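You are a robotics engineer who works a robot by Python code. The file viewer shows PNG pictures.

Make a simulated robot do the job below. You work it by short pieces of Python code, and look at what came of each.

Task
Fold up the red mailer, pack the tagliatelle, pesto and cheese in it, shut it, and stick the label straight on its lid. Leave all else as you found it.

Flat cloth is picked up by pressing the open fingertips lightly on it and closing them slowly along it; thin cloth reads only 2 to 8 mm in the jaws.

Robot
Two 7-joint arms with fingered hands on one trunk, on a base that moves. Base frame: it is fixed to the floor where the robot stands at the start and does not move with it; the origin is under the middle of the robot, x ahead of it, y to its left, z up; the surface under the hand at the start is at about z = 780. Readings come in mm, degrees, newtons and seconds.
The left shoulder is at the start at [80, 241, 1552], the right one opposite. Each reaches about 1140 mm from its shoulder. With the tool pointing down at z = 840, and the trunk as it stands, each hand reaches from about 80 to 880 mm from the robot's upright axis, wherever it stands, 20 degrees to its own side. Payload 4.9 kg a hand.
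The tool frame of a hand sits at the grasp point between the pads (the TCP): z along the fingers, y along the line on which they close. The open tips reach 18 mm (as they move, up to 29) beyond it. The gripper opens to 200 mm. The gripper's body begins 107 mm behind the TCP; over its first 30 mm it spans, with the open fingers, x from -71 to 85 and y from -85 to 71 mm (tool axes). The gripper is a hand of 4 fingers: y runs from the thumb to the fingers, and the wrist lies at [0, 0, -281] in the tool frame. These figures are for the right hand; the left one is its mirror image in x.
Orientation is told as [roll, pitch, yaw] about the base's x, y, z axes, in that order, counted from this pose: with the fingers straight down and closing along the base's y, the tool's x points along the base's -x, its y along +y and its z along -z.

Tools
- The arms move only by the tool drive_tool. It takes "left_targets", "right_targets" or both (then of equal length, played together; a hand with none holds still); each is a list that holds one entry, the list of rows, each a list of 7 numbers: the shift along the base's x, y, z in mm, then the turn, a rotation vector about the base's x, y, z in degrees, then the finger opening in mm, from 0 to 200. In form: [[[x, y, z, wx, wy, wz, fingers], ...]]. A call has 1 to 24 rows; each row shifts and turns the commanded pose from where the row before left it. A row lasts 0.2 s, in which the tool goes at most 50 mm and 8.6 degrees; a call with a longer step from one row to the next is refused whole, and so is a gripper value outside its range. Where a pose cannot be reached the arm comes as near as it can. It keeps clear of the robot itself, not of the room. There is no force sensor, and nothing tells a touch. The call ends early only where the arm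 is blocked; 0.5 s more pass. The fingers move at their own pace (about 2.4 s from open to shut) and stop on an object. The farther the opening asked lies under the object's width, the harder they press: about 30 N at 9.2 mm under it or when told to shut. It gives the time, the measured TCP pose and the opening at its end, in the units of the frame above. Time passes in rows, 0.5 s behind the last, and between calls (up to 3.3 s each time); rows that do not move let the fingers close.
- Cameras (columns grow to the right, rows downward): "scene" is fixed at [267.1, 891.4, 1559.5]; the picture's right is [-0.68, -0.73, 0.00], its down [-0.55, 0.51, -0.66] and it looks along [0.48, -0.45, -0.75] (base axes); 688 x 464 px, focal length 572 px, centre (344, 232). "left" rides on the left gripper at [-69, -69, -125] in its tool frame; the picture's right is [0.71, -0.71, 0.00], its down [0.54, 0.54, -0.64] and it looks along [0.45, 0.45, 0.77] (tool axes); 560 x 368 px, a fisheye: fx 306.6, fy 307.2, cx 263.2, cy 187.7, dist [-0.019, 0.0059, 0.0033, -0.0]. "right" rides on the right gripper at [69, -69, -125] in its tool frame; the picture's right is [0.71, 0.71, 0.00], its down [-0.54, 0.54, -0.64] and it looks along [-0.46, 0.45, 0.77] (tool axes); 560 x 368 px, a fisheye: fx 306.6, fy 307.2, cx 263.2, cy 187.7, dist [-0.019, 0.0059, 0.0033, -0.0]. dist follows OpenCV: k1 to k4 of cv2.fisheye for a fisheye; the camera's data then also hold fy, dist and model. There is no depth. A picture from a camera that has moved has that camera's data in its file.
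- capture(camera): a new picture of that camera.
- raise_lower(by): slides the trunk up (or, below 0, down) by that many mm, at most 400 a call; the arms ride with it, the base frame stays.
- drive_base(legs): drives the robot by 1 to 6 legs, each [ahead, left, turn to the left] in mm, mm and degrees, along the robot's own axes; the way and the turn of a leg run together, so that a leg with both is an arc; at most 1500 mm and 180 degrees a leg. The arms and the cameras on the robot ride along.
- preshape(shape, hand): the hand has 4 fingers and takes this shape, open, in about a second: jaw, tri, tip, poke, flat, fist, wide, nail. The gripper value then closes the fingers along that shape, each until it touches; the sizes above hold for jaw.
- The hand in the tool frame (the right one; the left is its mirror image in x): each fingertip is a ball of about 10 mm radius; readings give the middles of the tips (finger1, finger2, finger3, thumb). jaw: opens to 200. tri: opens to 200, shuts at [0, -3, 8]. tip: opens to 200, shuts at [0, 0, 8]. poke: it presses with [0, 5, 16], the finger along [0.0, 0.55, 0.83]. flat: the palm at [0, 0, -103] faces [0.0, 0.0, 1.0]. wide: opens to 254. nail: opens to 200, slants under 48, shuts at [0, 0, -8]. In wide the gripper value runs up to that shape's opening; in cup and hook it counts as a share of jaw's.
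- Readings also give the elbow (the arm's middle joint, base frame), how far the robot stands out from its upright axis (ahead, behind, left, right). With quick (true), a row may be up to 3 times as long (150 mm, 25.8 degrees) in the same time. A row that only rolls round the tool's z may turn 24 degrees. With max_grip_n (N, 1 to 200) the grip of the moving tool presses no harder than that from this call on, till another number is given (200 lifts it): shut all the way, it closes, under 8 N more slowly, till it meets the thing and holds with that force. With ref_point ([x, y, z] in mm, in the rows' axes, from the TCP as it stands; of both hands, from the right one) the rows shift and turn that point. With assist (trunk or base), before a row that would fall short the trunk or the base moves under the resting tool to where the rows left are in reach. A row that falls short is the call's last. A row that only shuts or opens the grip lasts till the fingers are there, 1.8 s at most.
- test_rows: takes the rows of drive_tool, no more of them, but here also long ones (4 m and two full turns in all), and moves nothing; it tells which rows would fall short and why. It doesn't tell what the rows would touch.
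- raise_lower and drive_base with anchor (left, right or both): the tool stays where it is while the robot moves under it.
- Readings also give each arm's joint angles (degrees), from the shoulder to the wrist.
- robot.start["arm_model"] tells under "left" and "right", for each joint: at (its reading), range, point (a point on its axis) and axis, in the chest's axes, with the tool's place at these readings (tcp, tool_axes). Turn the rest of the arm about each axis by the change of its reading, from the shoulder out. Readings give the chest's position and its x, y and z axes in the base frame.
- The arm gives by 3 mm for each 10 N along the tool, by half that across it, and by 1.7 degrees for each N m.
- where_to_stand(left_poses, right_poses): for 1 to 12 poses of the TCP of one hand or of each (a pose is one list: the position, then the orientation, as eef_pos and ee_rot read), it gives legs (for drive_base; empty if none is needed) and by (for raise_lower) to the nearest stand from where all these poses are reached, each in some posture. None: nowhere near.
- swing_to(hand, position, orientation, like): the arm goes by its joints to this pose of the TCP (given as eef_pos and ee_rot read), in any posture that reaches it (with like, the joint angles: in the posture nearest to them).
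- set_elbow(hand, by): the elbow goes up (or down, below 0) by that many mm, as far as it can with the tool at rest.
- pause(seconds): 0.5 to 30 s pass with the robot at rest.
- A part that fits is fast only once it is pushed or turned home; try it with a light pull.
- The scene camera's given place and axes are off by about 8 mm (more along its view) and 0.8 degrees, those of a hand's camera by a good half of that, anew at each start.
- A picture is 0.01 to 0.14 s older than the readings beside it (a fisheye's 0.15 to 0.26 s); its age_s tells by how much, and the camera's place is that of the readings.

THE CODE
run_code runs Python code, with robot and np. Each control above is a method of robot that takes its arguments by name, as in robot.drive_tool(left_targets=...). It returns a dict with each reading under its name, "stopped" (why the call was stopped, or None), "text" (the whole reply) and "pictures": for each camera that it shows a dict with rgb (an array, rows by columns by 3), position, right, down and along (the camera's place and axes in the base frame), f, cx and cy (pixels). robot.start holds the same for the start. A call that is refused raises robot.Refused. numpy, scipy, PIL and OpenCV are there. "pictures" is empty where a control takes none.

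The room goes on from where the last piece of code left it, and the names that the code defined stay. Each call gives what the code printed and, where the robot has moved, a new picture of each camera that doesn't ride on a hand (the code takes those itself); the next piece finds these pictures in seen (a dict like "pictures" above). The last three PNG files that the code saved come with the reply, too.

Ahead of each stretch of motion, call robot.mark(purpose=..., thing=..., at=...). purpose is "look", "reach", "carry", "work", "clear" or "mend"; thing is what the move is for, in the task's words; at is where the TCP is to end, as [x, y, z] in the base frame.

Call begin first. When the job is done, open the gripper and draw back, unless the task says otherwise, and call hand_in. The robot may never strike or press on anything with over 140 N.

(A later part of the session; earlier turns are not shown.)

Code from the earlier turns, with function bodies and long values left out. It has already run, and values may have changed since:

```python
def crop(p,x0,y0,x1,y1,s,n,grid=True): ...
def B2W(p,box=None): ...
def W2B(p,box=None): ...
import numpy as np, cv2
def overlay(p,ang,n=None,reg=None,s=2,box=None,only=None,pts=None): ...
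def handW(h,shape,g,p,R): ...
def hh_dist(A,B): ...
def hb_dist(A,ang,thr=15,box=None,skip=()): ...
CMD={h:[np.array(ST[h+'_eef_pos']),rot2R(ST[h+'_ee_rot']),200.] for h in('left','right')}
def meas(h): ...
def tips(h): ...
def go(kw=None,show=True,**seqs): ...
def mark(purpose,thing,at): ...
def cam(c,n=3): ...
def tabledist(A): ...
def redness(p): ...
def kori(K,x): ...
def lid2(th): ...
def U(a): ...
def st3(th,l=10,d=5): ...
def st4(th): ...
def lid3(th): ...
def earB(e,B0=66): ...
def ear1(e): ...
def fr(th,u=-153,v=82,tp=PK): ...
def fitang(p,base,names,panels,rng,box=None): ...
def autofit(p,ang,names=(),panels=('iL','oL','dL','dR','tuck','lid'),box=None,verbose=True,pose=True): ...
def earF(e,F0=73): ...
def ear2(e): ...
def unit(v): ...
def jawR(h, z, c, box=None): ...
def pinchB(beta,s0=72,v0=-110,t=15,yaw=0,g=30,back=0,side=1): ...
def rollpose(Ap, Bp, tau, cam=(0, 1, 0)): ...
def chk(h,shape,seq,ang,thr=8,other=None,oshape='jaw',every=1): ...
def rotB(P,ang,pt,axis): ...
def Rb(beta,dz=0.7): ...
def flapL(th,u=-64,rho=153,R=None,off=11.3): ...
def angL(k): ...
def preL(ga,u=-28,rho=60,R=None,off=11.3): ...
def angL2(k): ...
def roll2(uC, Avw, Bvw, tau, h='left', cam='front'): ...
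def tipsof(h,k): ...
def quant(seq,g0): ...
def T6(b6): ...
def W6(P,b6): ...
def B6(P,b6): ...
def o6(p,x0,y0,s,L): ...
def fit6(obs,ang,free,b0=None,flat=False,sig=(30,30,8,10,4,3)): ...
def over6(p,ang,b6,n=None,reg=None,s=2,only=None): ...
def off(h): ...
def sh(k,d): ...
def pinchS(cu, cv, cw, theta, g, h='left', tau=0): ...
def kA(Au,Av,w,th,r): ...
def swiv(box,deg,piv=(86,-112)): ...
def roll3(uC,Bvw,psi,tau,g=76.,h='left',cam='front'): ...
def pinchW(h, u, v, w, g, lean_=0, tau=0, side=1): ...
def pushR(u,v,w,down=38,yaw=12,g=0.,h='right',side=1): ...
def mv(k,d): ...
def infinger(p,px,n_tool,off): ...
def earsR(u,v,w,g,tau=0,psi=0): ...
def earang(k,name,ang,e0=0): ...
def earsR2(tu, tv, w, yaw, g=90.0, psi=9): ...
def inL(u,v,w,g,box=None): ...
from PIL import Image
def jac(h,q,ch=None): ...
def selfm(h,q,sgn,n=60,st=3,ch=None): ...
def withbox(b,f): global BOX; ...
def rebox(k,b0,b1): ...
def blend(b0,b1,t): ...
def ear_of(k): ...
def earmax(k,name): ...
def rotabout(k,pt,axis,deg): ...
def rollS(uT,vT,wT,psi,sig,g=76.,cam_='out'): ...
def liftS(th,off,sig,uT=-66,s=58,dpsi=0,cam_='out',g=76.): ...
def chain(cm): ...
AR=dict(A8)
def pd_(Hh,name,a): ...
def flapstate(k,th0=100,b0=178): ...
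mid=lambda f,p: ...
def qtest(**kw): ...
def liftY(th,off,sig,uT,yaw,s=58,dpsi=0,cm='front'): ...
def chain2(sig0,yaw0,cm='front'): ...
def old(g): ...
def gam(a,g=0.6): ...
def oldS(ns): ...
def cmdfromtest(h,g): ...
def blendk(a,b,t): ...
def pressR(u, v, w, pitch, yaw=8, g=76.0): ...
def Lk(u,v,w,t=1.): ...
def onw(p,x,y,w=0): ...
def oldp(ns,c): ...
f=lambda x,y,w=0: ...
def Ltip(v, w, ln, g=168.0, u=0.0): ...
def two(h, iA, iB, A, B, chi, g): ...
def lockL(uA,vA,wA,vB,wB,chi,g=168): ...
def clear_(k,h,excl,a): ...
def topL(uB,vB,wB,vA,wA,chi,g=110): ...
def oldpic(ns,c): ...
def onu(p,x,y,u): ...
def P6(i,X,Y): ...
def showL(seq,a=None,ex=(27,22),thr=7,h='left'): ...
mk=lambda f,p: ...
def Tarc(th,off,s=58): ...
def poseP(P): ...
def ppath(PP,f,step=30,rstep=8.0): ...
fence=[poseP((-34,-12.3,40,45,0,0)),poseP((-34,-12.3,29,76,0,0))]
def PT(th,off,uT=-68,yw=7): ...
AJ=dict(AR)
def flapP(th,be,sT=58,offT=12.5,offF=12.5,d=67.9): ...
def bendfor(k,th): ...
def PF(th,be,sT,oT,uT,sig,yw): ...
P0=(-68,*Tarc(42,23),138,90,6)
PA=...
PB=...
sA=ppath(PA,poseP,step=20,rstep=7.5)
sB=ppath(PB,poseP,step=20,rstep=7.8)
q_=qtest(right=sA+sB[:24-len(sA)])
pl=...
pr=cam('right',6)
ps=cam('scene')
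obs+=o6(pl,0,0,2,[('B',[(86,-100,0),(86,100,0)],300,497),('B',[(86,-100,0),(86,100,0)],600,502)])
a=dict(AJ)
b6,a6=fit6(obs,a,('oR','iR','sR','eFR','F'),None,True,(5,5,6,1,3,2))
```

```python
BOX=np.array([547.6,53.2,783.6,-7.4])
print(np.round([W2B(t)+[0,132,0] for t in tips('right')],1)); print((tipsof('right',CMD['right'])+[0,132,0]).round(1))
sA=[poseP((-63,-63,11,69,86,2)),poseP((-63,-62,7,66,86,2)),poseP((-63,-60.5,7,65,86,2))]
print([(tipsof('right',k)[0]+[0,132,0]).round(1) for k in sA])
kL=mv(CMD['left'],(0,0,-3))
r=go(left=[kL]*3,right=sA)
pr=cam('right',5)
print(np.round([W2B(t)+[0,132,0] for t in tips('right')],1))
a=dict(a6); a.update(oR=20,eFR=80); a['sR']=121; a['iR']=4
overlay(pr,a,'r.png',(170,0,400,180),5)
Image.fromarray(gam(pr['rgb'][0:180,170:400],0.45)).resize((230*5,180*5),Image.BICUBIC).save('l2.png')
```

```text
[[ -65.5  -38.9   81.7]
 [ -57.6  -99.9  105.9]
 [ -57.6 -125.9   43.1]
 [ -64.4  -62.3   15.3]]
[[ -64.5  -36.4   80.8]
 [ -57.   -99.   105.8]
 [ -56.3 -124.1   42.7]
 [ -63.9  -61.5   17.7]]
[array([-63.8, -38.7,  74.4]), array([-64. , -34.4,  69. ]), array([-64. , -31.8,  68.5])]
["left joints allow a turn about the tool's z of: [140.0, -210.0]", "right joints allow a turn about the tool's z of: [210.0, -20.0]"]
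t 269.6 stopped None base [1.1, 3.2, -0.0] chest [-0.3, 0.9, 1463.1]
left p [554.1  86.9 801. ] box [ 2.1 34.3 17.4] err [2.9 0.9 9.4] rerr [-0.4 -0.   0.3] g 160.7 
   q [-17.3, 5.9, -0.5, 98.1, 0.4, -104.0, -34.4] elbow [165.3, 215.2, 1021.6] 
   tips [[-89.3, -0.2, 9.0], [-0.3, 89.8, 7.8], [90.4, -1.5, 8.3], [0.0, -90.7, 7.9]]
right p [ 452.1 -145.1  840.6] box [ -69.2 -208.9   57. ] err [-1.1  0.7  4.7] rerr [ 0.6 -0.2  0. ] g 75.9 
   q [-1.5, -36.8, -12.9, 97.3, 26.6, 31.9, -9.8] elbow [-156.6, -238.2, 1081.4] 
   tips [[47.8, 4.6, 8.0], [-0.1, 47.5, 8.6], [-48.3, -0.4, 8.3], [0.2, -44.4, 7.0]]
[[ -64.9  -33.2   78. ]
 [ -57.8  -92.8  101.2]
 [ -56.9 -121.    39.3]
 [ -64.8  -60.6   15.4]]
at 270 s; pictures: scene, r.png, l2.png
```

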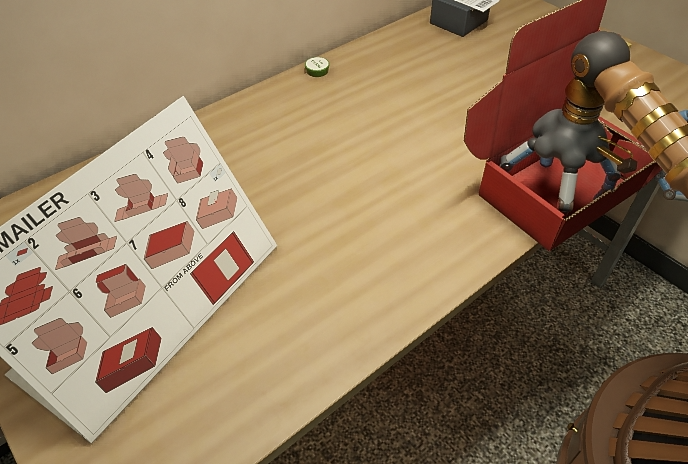

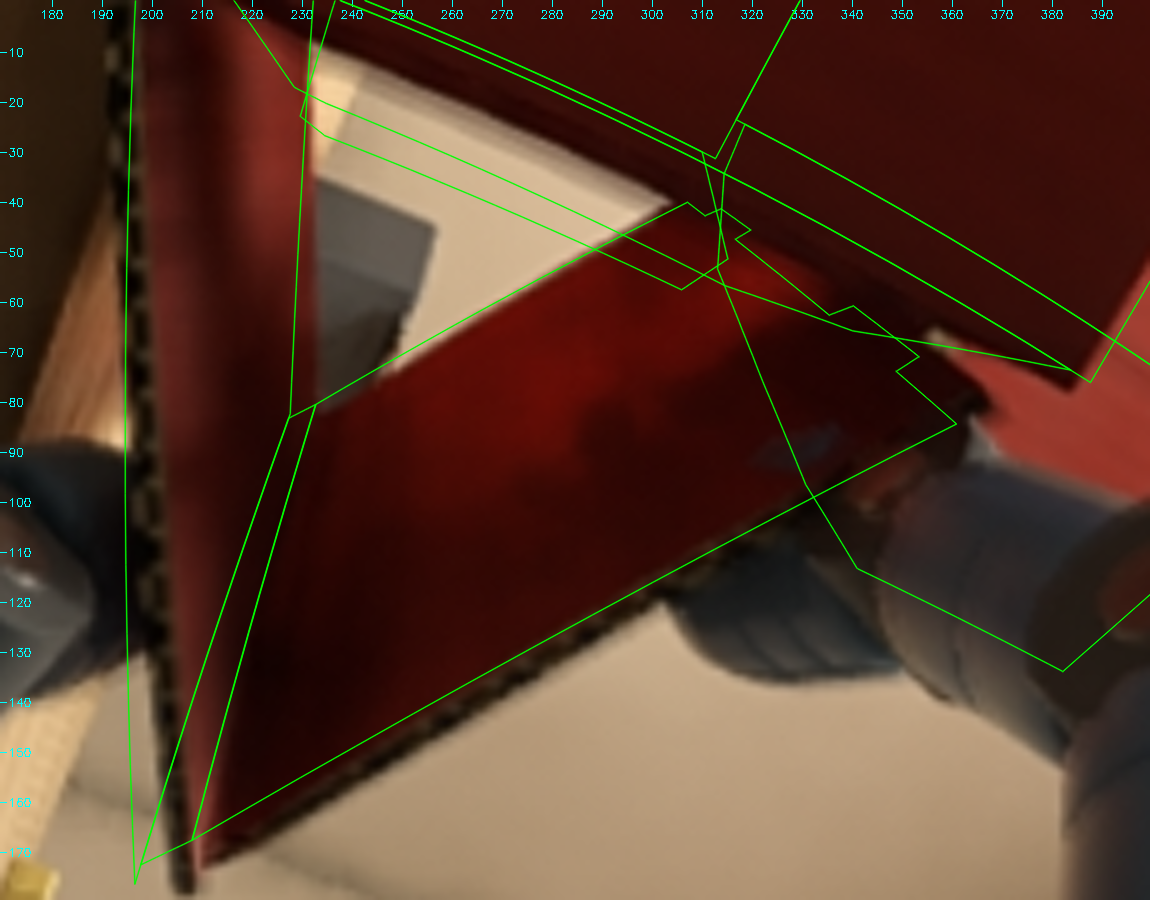

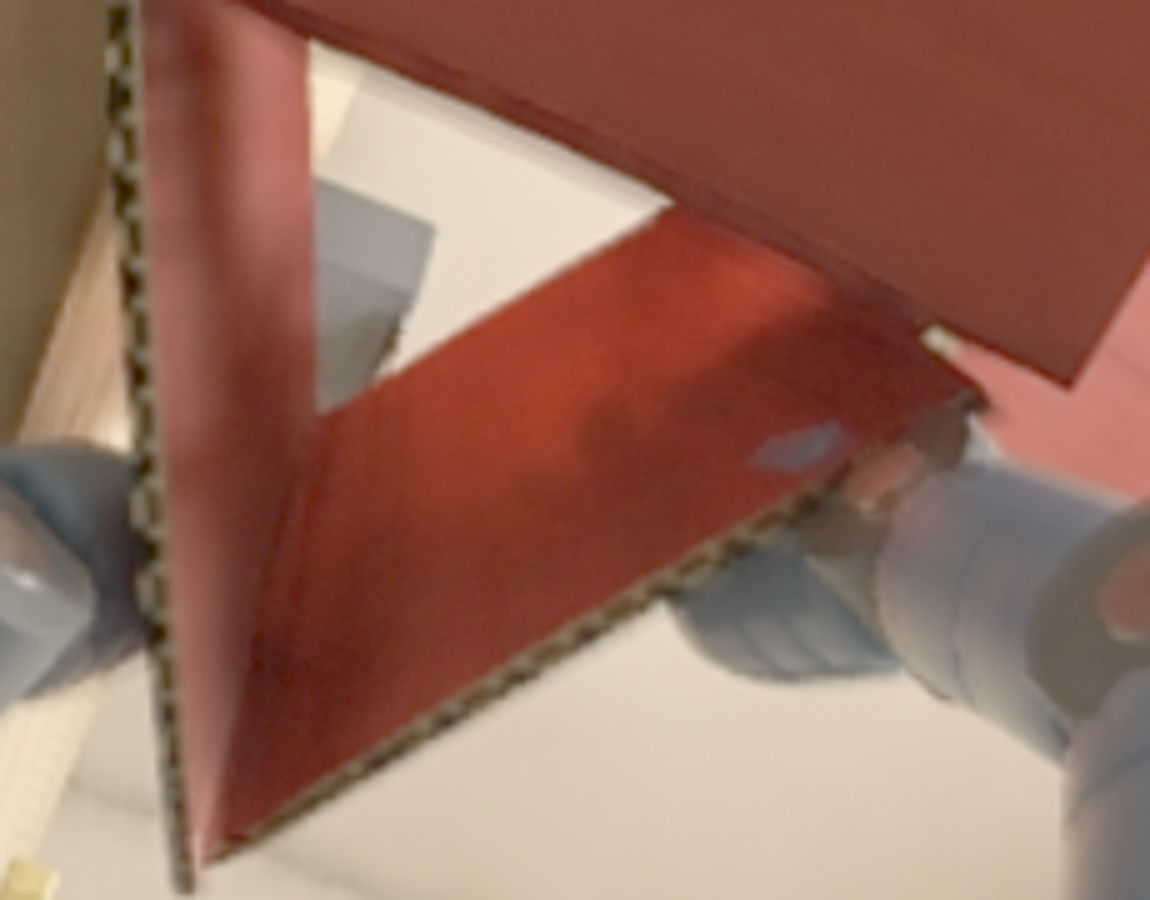

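```python
BOX=np.array([547.8,54.0,783.6,-7.4])
sA=[poseP((-63,-61,13,68,86,2)),poseP((-63,-58.5,18,68,85,2)),poseP((-62,-55,23.5,68,83,1.5))]
PB=[(-62,-55,23.5,68,83,1.5),PF(40,114,58,13,-61,77,1),PF(48,105,58,13,-59,68,0)]
sB=ppath(PB,poseP,step=12,rstep=6)
print([(tipsof('right',k)[[3,0]]+[0,132,0])[:,1:].round().tolist() for k in sA+sB])
q_=qtest(right=sA+sB); print(q_)
if q_=='OK':
    r=go(right=sA+sB)
    pr=cam('right',5); pl=cam('left')
    a=dict(AJ); a.update(oR=48,sR=60,iR=45,eFR=84,eBR=84)
    overlay(pr,a,'r.png',None,2); overlay(pl,a,'l.png',None,2)
```

```text
[[[-61.0, 13.0], [-36.0, 76.0]], [[-59.0, 18.0], [-33.0, 81.0]], [[-55.0, 24.0], [-30.0, 86.0]], [[-53.0, 26.0], [-29.0, 90.0]], [[-51.0, 30.0], [-27.0, 94.0]], [[-48.0, 34.0], [-25.0, 98.0]]]
OK
["right joints allow a turn about the tool's z of: [210.0, -170.0]"]
t 271.8 stopped None base [1.1, 3.2, -0.0] chest [1.1, -1.1, 1462.7]
left p [554.5  87.2 801.1] box [ 2.4 33.8 17.5] err [3.3 1.2 9.5] rerr [-0.1 -0.1  0.2] g 160.7 
   q [-17.4, 5.8, -0.6, 98.3, 0.2, -104.0, -34.3] elbow [160.1, 215.5, 1019.2] 
   tips [[-90.2, 0.1, 7.9], [-0.3, 89.8, 7.8], [90.2, 0.3, 8.0], [0.0, -88.4, 8.2]]
right p [ 468.3 -137.2  864.2] box [ -54.2 -199.8   80.6] err [-0.4  1.   2.3] rerr [-0.3  0.5 -0. ] g 75.4 
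   q [-19.8, -38.7, 0.3, 108.0, 26.5, 13.9, 0.8] elbow [-154.7, -325.6, 1088.4] 
   tips [[46.4, 0.0, 7.7], [-0.1, 47.5, 8.6], [-48.3, -0.4, 8.3], [0.1, -48.2, 7.8]]
at 272 s; pictures: scene, r.png, l.png
```

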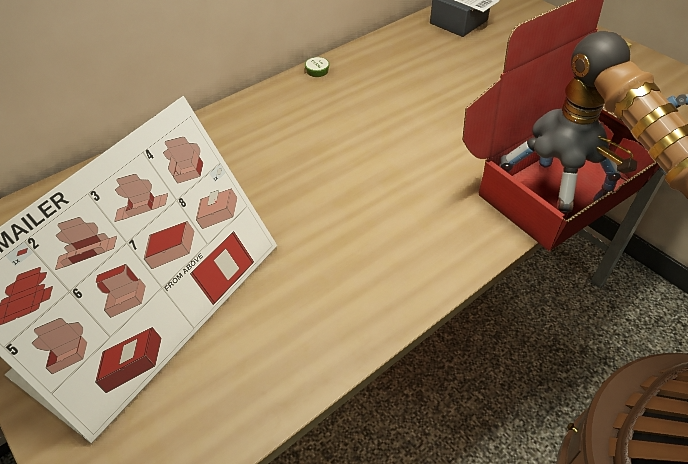

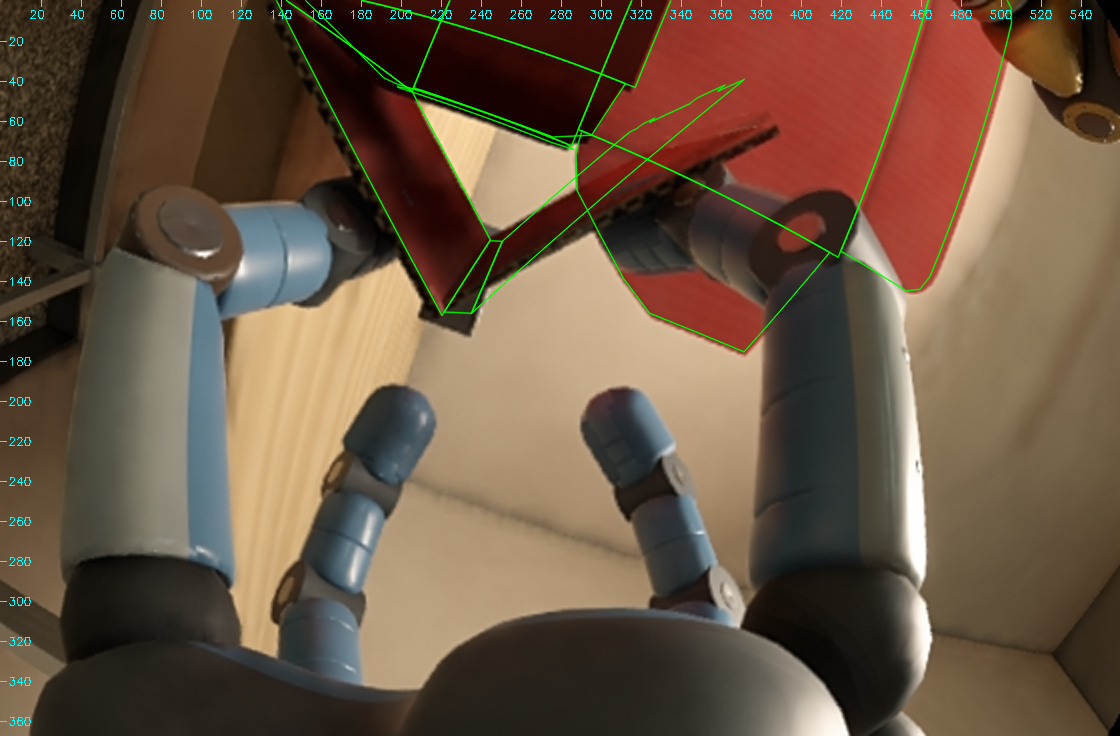

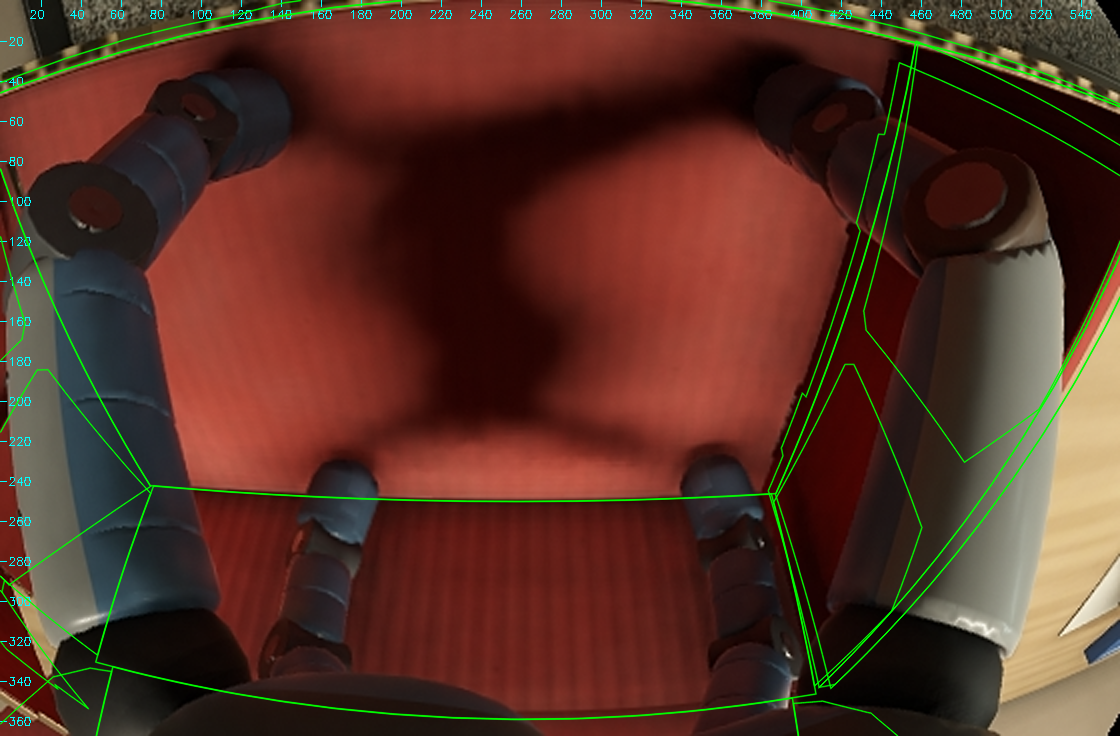

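```python
BOX=np.array([547.6,53.4,783.6,-7.4])
HL=handW('left','jaw',160,*meas('left')[:2])
PB=[PF(48,105,58,13,-59,68,0),PF(62,100,58,12.5,-54,48,0),PF(76,102,58,12,-45,24,0),PF(84,110,56,12,-37,6,0),PF(87,120,50,12,-34,0,0),PF(90,130,42,12,-34,0,0)]
sB=ppath(PB,poseP,step=14,rstep=7.5)
for k in sB:
    th=flapstate(k)[0]; b,a=bendfor(k,th); a.update(eFR=max(th,80),eBR=max(th,80)); Hh=handW('right','jaw',76,k[0],k[1])
    print(th,b,{n:v for n,v in hb_dist(Hh,a,9).items() if n[0] not in 'oie'},'L',hh_dist(Hh,HL)[0],'L-iR',pd_(HL,'iR',a))
fence=[poseP((-34,-12.3,40,45,0,0)),poseP((-34,-12.3,29,76,0,0))]
q_=qtest(right=sB+fence); print(q_)
```

```text
53.0 102.0 {} L 97.7 L-iR 30
58.0 100.0 {} L 93.2 L-iR 30
62.0 100.0 {} L 87.5 L-iR 30
66.0 100.0 {} L 81.0 L-iR 30
70.0 100.0 {} L 74.3 L-iR 30
74.0 100.0 {} L 67.8 L-iR 29.6
77.0 102.0 {} L 61.5 L-iR 22.4
80.0 104.0 {} L 55.8 L-iR 16.3
82.0 108.0 {} L 50.7 L-iR 13.9
85.0 110.0 {} L 45.5 L-iR 10.1
87.0 118.0 {} L 39.2 L-iR 11.5
90 130.0 {} L 25.8 L-iR 16.9
OK
at 272 s; pictures: scene
```

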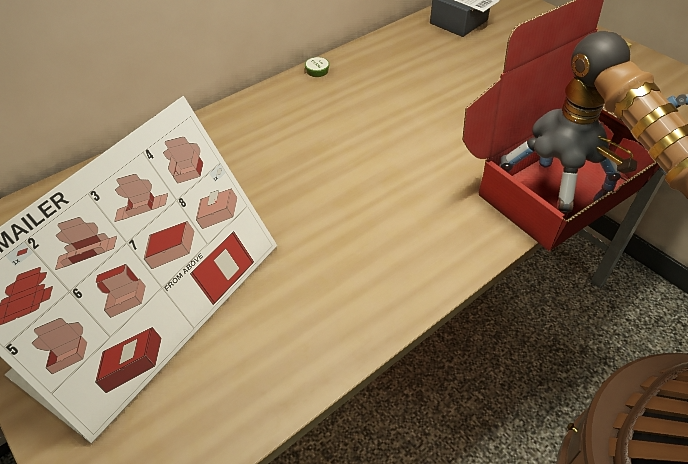

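```python
r=go(right=sB)
pr=cam('right',5); pl=cam('left')
a=dict(AJ); a.update(oR=90,sR=75,iR=53,eFR=90,eBR=90)
overlay(pr,a,'r.png',None,2); overlay(pl,a,'l.png',None,2)
print(np.round([W2B(t)+[0,132,0] for t in tips('right')],1))
```

```text
["right joints allow a turn about the tool's z of: [290.0, -150.0]"]
t 276.1 stopped None base [1.1, 3.2, -0.0] chest [2.3, 0.4, 1462.4]
left p [553.2  87.5 801.3] box [ 1.2 34.5 17.7] err [2.  1.5 9.7] rerr [-0.2 -0.   0.1] g 159.9 
   q [-17.4, 5.7, -0.6, 98.5, 0.2, -104.1, -34.3] elbow [160.1, 215.5, 1019.2] 
   tips [[-90.2, 0.1, 7.9], [-0.3, 89.8, 7.8], [90.2, 0.3, 8.0], [0.0, -88.4, 8.2]]
right p [531.5 -58.7 846.4] box [  -1.5 -113.2   62.8] err [-1.3  1.3  2.5] rerr [0.2 0.4 0.3] g 76.9 
   q [-89.2, 3.6, 80.0, 108.5, 14.8, -103.7, -24.6] elbow [122.6, -206.5, 1019.9] 
   tips [[48.0, -1.0, 8.2], [-0.1, 47.5, 8.6], [-48.2, -0.6, 8.6], [0.1, -49.1, 8.3]]
[[-36.4  52.7  65.8]
 [ 31.9  53.5  65.1]
 [ 32.2 -11.   43.4]
 [-36.3 -11.6  44.1]]
at 276 s; pictures: scene, r.png, l.png
```

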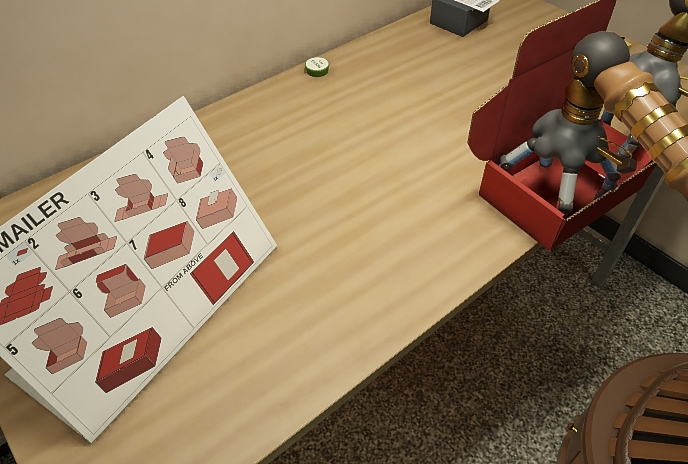

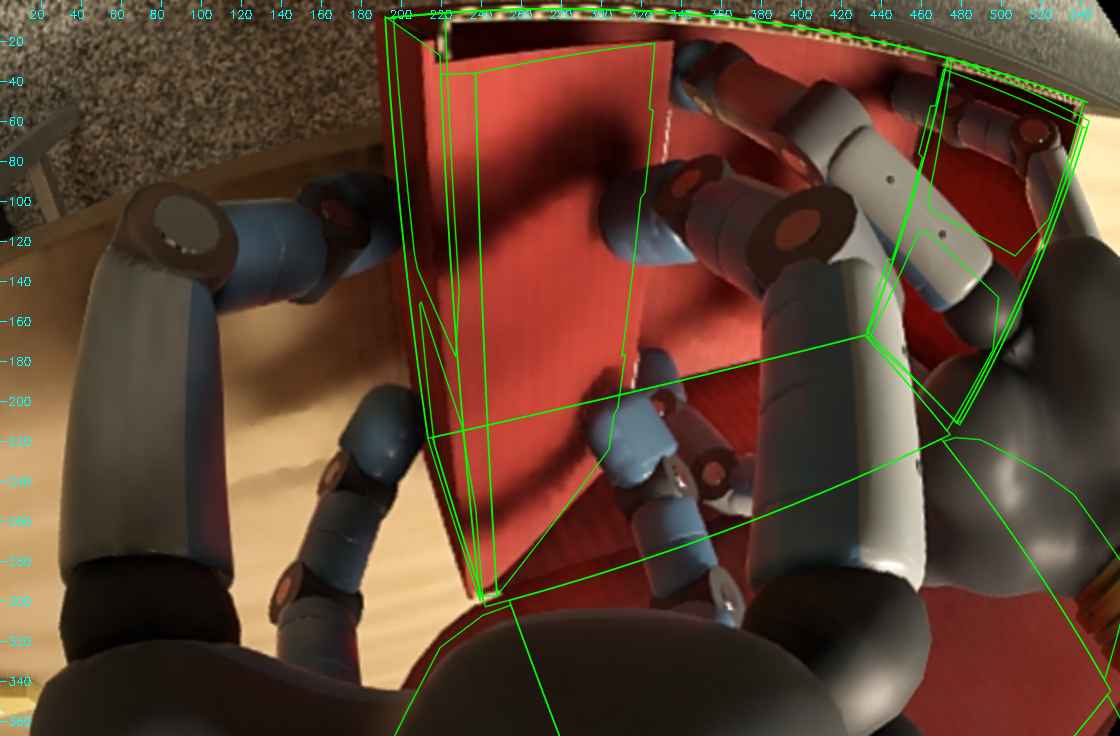

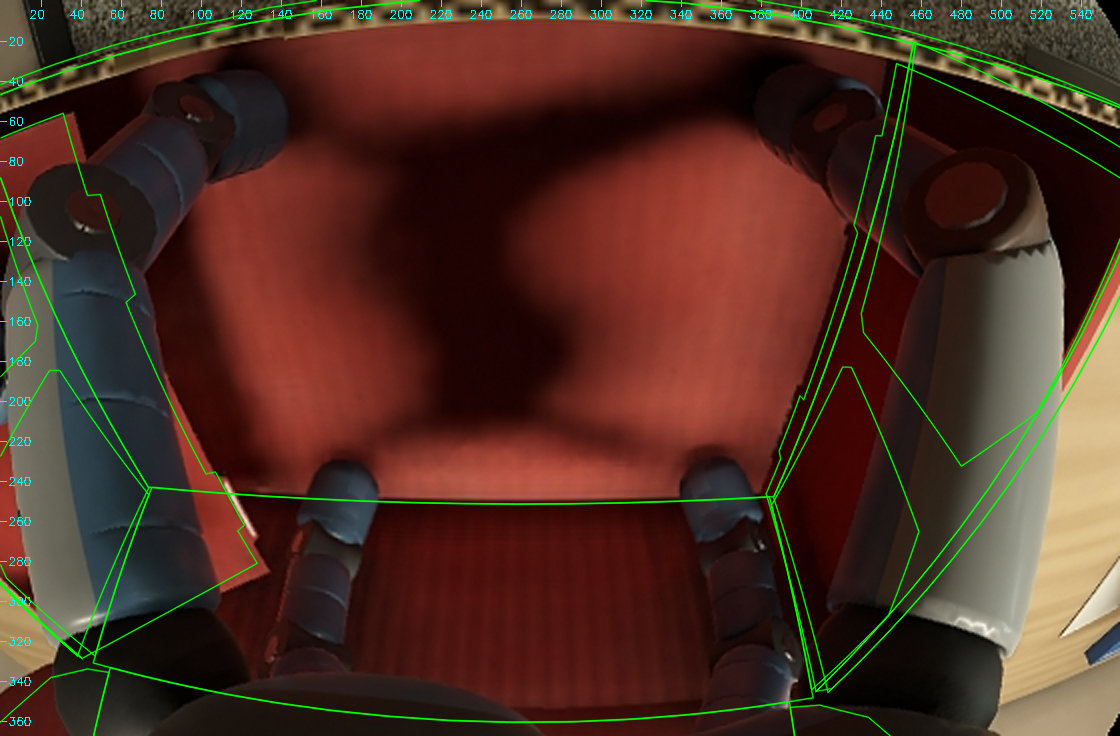

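```python
ps=cam('scene')
obs=o6(pr,0,0,2,[('iR',(-80,-303,-2.3),672,82),('iR',(80,-303,-2.3),617,455),('oR',(86.5,-216,-2.3),472,598),('oR',(-86.5,-216,-2.3),420,108),('F',(-168,-130,0),450,32),('B',[(86,-100,0),(86,100,0)],720,378),('F',[(-168,-100,0),(-168,100,0)],800,44)])
obs+=o6(pl,0,0,2,[('iR',(80,-303,-2.3),269,573),('iR',(-80,-303,-2.3),72,112),('B',[(86,-100,0),(86,100,0)],400,498),('B',[(86,-100,0),(86,100,0)],640,499),('F',[(-168,-100,0),(-168,100,0)],560,20),('iL',[(-30,303,-2.3),(30,303,-2.3)],826,310)])
b6,a6=fit6(obs,a,('oR','iR','sR','F'),None,True,(5,5,6,1,3,2))
BOX=np.array(b6[:4]); AC=dict(a6)
o=autofit(ps,AC,('B','lid'),('lid','tuck','dL'),None,True,False)
overlay(ps,o[1],'s.png',(440,0,688,280),4)
```

```text
b6 [550.93  53.44 783.6   -7.28   0.     0.  ] sd [1.02 0.5  7.2  0.16 3.6  2.4 ] {'oR': (89.3, 0.5), 'iR': (13.5, 25.0), 'sR': (111.5, 23.3), 'F': (84.8, 0.7)} res [13.   1.   4.7 15.8  1.1  1.3  0.4  1.1  8.2  4.5  4.   0.3  1.3]
auto [550.93  53.44 783.6   -7.28] {'B': np.float64(92.0), 'lid': np.float64(-1.9)} 229
at 276 s; pictures: s.png
```

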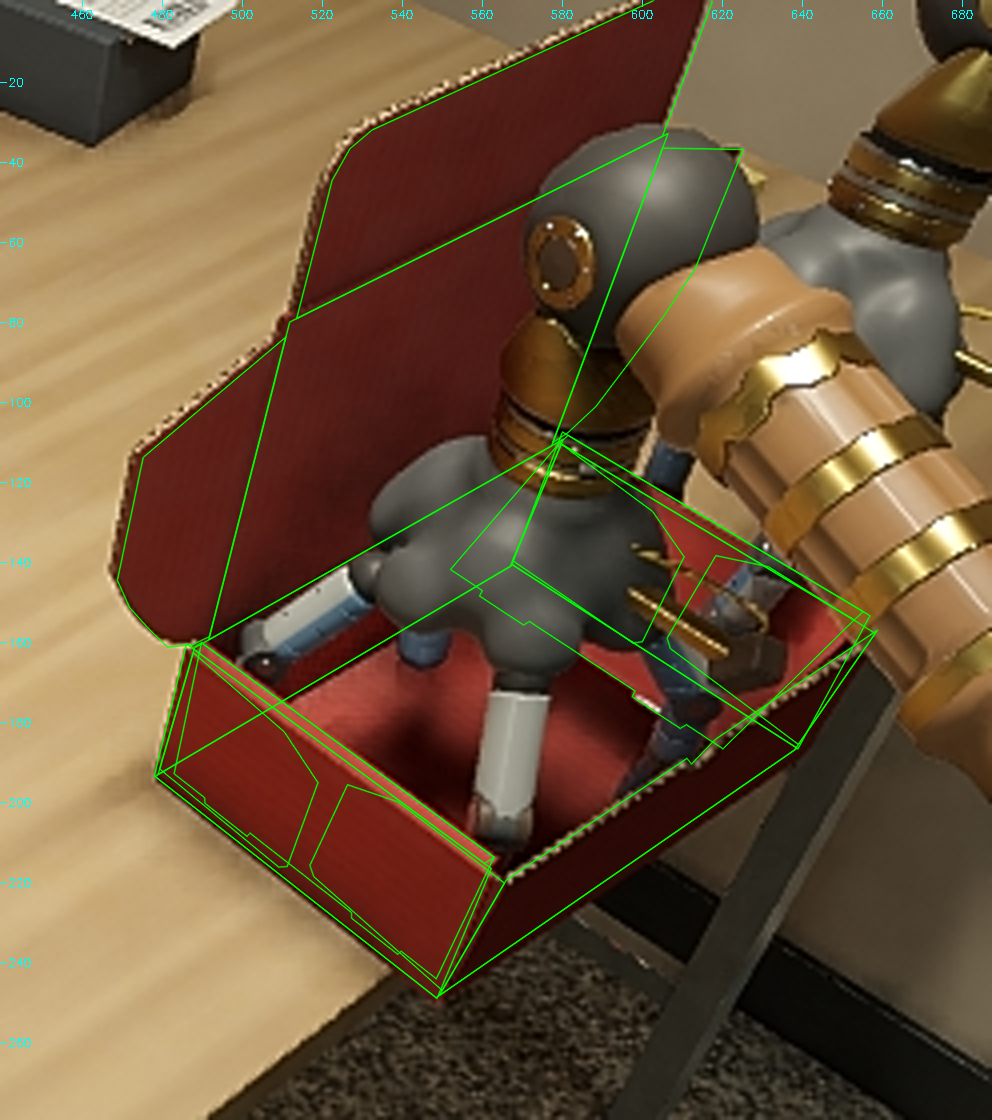

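```python
BOX=np.array([548.3,53.4,783.6,-7.35])
AC=dict(AR); AC.update(F=87.5,B=90.5,lid=-1,eFR=90,eBR=90,oR=90,sR=100,iR=23)
def Lr(vp,w,ln=0,g=160.,u=0.):
    # left hand, its two -v tips at v'=vp, leaning so that they lead
    a=np.radians(ln); R=jawR('left',(0,-np.sin(a),-np.cos(a)),(-1,0,0)); r_=(g/2+10)/np.sqrt(2)
    c=np.array([u,vp-132+r_*np.cos(a),w-r_*np.sin(a)]); return [B2W(c)-R@np.array([0,0,8.]),R,g]
def phi_of(Hh,parts=None):
    a=dict(AC)
    for ph in np.arange(0,100,1.):
        a['sR']=95; a['iR']=85-ph
        if pd_(Hh,'iR',a)<0: return ph-1
    return 99
Rk=lambda w,psi,v=-12.: poseP((-34,v,w,psi,0,0))
print(np.round(tipsof('right',CMD['right'])+[0,132,0],1))
KF=[((102,30),(42,19)),((99,56),(41,21)),((88,62),(39,25)),((76,58),(37,31)),((66,45),(35,42)),((54,31),(34,54)),((42,21),(33,64)),((32,15),(33,71)),((22,16),(34,74.5)),((15,21),(34,74.5))]
for (vp,w),(wT,psi) in KF:
    kl=Lr(vp,w,0 if w<20 or vp>20 else 4); kr=Rk(wT,psi); Hl=handW('left','jaw',160,kl[0],kl[1]); Hr=handW('right','jaw',76,kr[0],kr[1]); ids=Hr[:,4]//10
    print(vp,w,psi,'phiL',phi_of(Hl),'phiR',phi_of(Hr[(ids==0)|(ids==1)]),'hh',hh_dist(Hl,Hr),{n:v for n,v in hb_dist(Hl,AC,9).items() if n[0] not in 'ie'},{n:v for n,v in hb_dist(Hr,AC,9).items() if n[0] not in 'ieo'},round(tabledist(Hr).min()))
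```

```text
[[-34.8  52.4  63.4]
 [ 33.1  52.3  63.4]
 [ 33.1 -12.1  42. ]
 [-34.8 -12.1  42. ]]
102 30 19 phiL 99 phiR 52.0 hh (25.0, 1, 1) {'B': (6.7, 11), 'lid': (8.2, 21)} {} 34
99 56 21 phiL 79.0 phiR 53.0 hh (23.5, 1, 1) {'B': (6.5, 11), 'lid': (6.5, 11)} {} 33
88 62 25 phiL 67.0 phiR 54.0 hh (16.9, 1, 1) {'B': (7.5, 11), 'lid': (6.5, 11)} {} 31
76 58 31 phiL 60.0 phiR 56.0 hh (12.0, 1, 1) {'B': (6.6, 21), 'lid': (6.5, 21)} {} 29
66 45 42 phiL 47.0 phiR 62.0 hh (14.3, 1, 1) {'B': (6.5, 11), 'lid': (7.0, 21)} {} 27
54 31 54 phiL 32.0 phiR 70.0 hh (18.0, 0, 2) {'B': (6.7, 11), 'lid': (8.1, 11)} {} 26
42 21 64 phiL 20.0 phiR 80.0 hh (17.8, 0, 7) {'B': (6.8, 11), 'lid': (8.6, 21)} {'sR': (4.1, 7)} 23
32 15 71 phiL 11.0 phiR 99 hh (16.4, 0, 7) {'floor': (5.0, 7), 'B': (6.8, 11), 'lid': (8.8, 20)} {'sR': (2.4, 17)} 20
22 16 74.5 phiL -1.0 phiR 99 hh (11.8, 0, 7) {'floor': (6.0, 7), 'B': (6.8, 11), 'lid': (8.8, 20), 'oR': (6.8, 1), 'sR': (1.8, 0)} {'sR': (3.8, 7)} 19
15 21 74.5 phiL -1.0 phiR 99 hh (11.5, 0, 7) {'floor': (2.1, 27), 'F': (8.9, 31), 'B': (6.8, 11), 'lid': (8.6, 11), 'oR': (1.7, 1), 'sR': (-0.4, 1)} {'sR': (3.8, 7)} 19
at 276 s; pictures: none, as the robot has not moved
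```

```python
KF=[((102,11,0),(42,19)),((102,32,0),(42,19.5)),((99,54,0),(41,21)),((89,63,0),(39,25)),((77,59,0),(37,31)),((69,49,0),(36,38.5)),((61,39,0),(35,46)),((53,30,0),(35,53.5)),((45,22,0),(35,61)),((37,16,0),(36,68)),((29,13,0),(37,73)),((21,14,0.5),(38,74.5)),((15,18,3),(38,74.5)),((11,23,5.5),(38,74.5)),((9.5,28,7.5),(38,74.5))]
sL=[Lr(*a_,u=-1.5) for a_,b_ in KF]; sR=[Rk(*b_,v=-12 if i<11 else (-11,-10,-9,-9)[i-11]) for i,(a_,b_) in enumerate(KF)]
print(min(hh_dist(handW('left','jaw',160,a_[0],a_[1]),handW('right','jaw',76,b_[0],b_[1]))[0] for a_,b_ in zip(sL,sR)), tipsof('left',sL[-1]).round(1).tolist())
q_=qtest(left=sL,right=sR); print(q_)
if q_=='OK':
    mark('work','red mailer',sL[-1][0])
    r=go(left=sL,right=sR)
    pr=cam('right',4); pl=cam('left',4)
    AK=dict(AC); AK.update(sR=90,iR=90)
    overlay(pr,AK,'r.png',None,2); overlay(pl,AK,'l.png',None,2)
    Image.fromarray(gam(pl['rgb'][20:300,30:220])).resize((190*4,280*4),Image.LANCZOS).save('l2.png')
    print(np.round([W2B(t)+[0,132,0] for t in tips('right')],1)); print(np.round([W2B(t)+[0,132,0] for t in tips('left')],1))
```

```text
7.3 [[-65.1, -122.5, 28.0], [62.1, -122.5, 28.0], [62.1, 3.7, 11.4], [-65.1, 3.7, 11.4]]
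OK
["left joints allow a turn about the tool's z of: [150.0, -200.0]", "right joints allow a turn about the tool's z of: [220.0, -120.0]"]
t 279.8 stopped None base [1.1, 3.2, -0.0] chest [3.1, -1.3, 1462.2]
left p [539.9   1.4 809.6] box [ -1.7 -52.6  26. ] err [ 0.6  5.7 -1.6] rerr [ 0.8 -0.2  0.7] g 160.9 
   q [-21.5, 7.0, -2.9, 98.1, 6.8, -102.6, -25.7] elbow [166.2, 203.6, 1021.9] 
   tips [[-89.7, 1.3, 9.1], [-1.5, 91.3, 7.4], [91.9, 0.1, 8.0], [0.3, -90.4, 8.5]]
right p [532.2 -94.4 856.7] box [   2.9 -148.6   73.1] err [ 1.8 -9.3  0.3] rerr [-1.2  0.3 -0.3] g 74.7 
   q [-67.7, -11.5, 70.8, 87.9, 84.5, -84.7, -49.5] elbow [84.9, -326.2, 1021.4] 
   tips [[47.7, 0.8, 8.3], [-0.1, 47.5, 8.6], [-48.0, 1.2, 7.9], [-0.7, -45.8, 7.8]]
[[-30.1   1.4 103.6]
 [ 36.8   1.1 102.7]
 [ 37.7 -18.8  39.1]
 [-29.  -18.5  39.4]]
[[-63.4  13.7  24.4]
 [ 62.6  14.   26.4]
 [ 62.7 143.6  10.5]
 [-66.1 141.3  10. ]]
at 280 s; pictures: scene, r.png, l.png, l2.png
```

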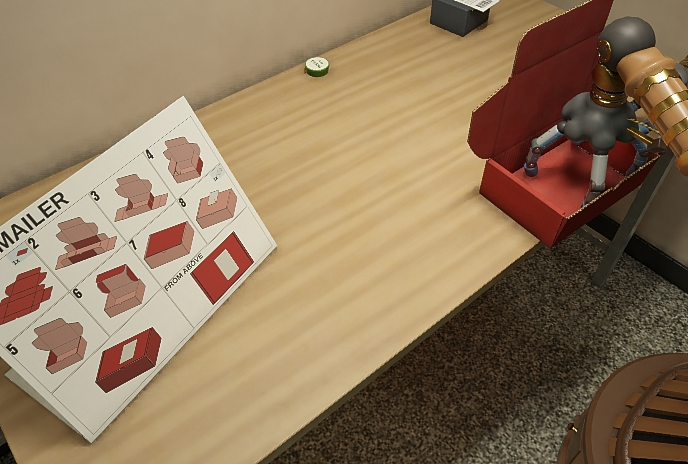

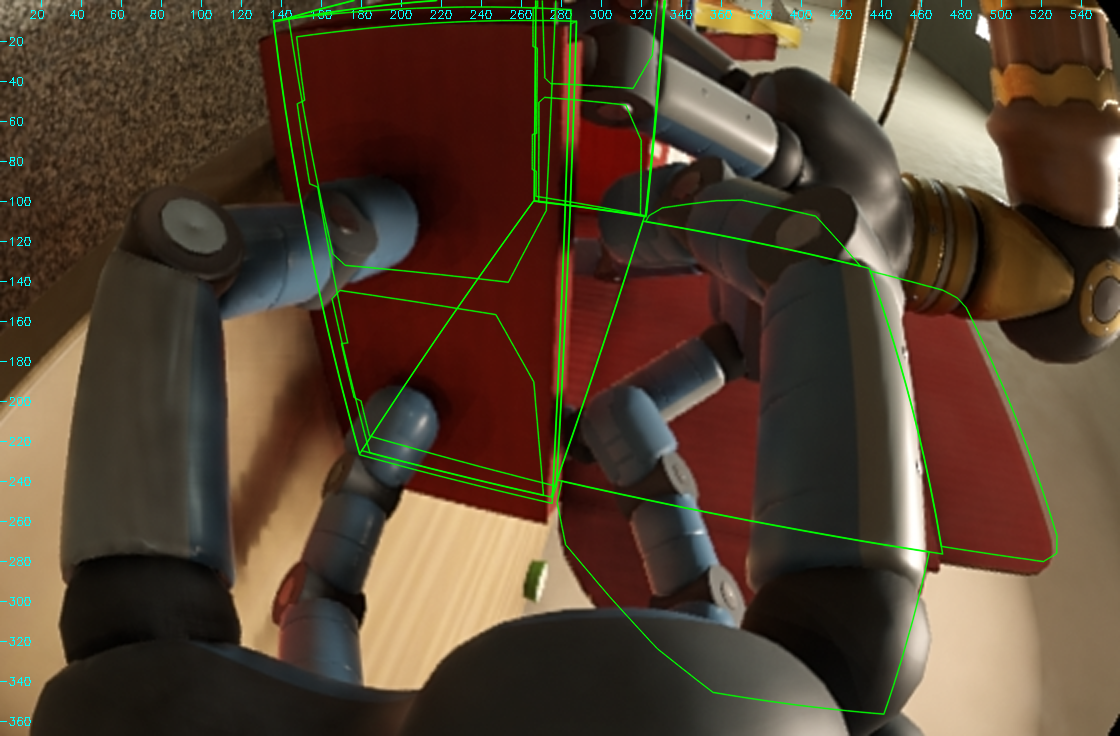

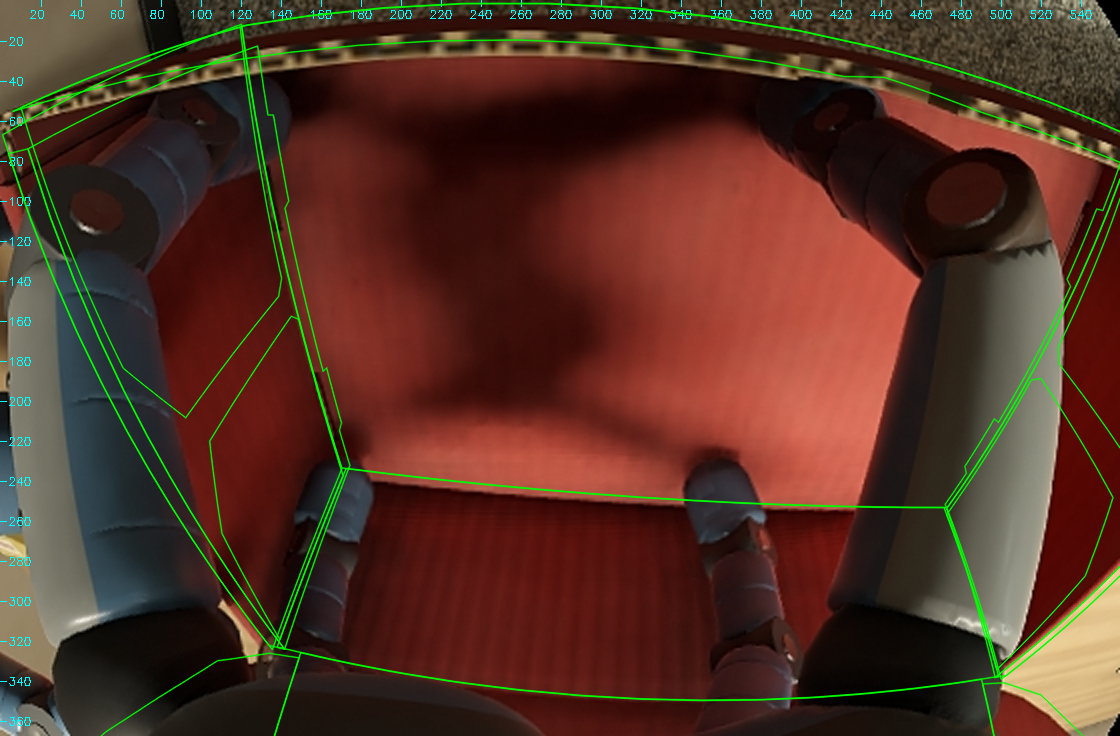

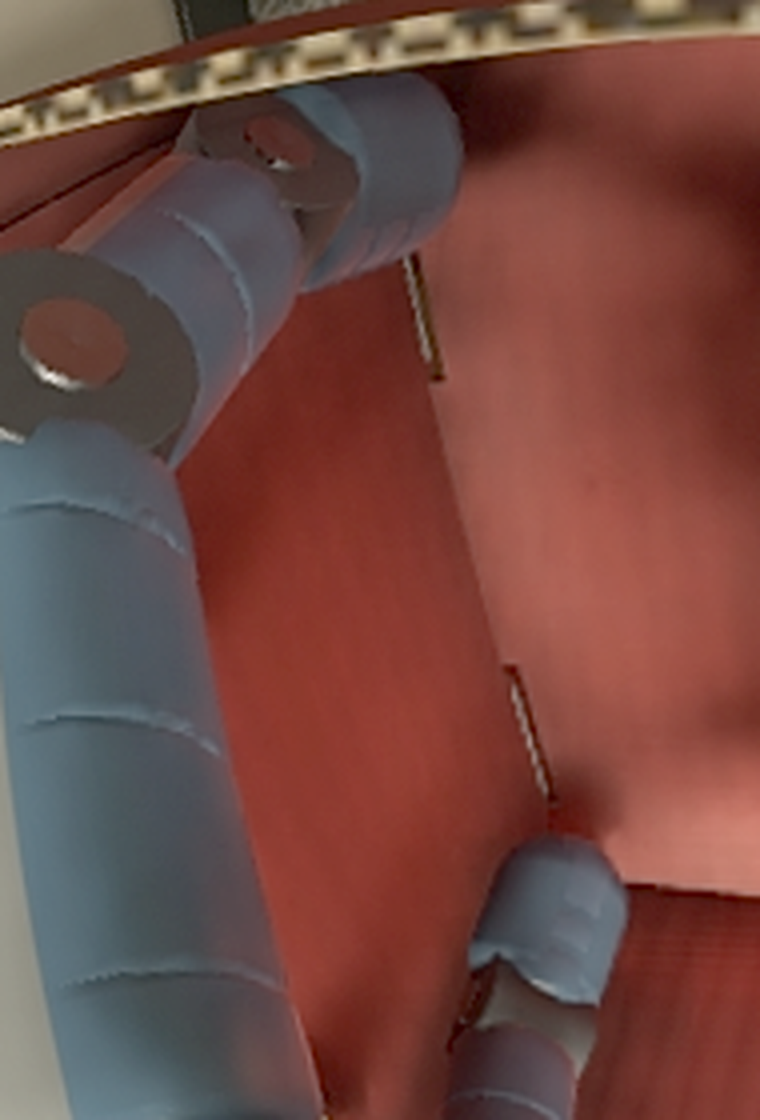

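```python
sR=[Rk(30,74.5,-9),Rk(24,74.5,-10),Rk(21.5,74.5,-11.5),Rk(21.5,74.5,-12),Rk(21.5,74.5,-14),Rk(22,74.5,-15)]
sL=[Lr(10,26,7,u=-1.5),Lr(12,23,6,u=-1.5),Lr(14,22,5,u=-1.5),Lr(15,22,5,u=-1.5),Lr(22,23,5,u=-1.5),Lr(30,24,5,u=-1.5)]
print(min(hh_dist(handW('left','jaw',160,a_[0],a_[1]),handW('right','jaw',76,b_[0],b_[1]))[0] for a_,b_ in zip(sL,sR)), tabledist(handW('right','jaw',76,sR[2][0],sR[2][1])).min())
q_=qtest(left=sL,right=sR); print(q_)
if q_=='OK':
    r=go(left=sL,right=sR)
    pr=cam('right',4); pl=cam('left',4)
    overlay(pr,AK,'r.png',None,2); overlay(pl,AK,'l.png',None,2)
    Image.fromarray(gam(pl['rgb'][20:300,30:220])).resize((190*4,280*4),Image.LANCZOS).save('l2.png')
    print(np.round([W2B(t)+[0,132,0] for t in tips('right')],1)); print(np.round([W2B(t)+[0,132,0] for t in tips('left')],1))
```

```text
7.8 6.5522292792890084
OK
["left joints allow a turn about the tool's z of: [140.0, -200.0]", "right joints allow a turn about the tool's z of: [220.0, -120.0]"]
t 282.3 stopped None base [1.1, 3.2, -0.0] chest [2.9, -1.3, 1462.2]
left p [541.5  15.1 808.8] box [ -1.8 -38.9  25.2] err [-0.5 -0.9 -1.2] rerr [ 0.1  0.2 -0.1] g 160.2 
   q [-20.7, 6.9, -2.9, 98.2, 5.3, -103.6, -27.4] elbow [167.9, 203.6, 1022.3] 
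   tips [[-89.3, 0.0, 8.4], [0.4, 90.7, 8.1], [89.0, -1.1, 7.4], [0.3, -90.4, 8.5]]
right p [530.7 -92.8 843.5] box [   1.2 -147.3   59.9] err [ 1.1 -1.8  3.1] rerr [ 0.2 -0.3 -0.1] g 78.0 
   q [-68.3, -9.7, 72.8, 84.5, 84.4, -86.0, -52.9] elbow [90.8, -312.7, 1019.0] 
   tips [[48.3, 0.9, 8.1], [0.2, 49.0, 8.6], [-49.2, 0.6, 8.2], [-0.3, -47.5, 8.1]]
[[-32.4   1.8  91.2]
 [ 35.7   2.2  91.3]
 [ 36.6 -16.4  24.7]
 [-32.  -16.3  25. ]]
[[-65.1  29.6  22.4]
 [ 62.5  28.8  22.3]
 [ 60.3 155.9  12.2]
 [-65.5 156.4  11.5]]
at 282 s; pictures: scene, r.png, l.png, l2.png
```

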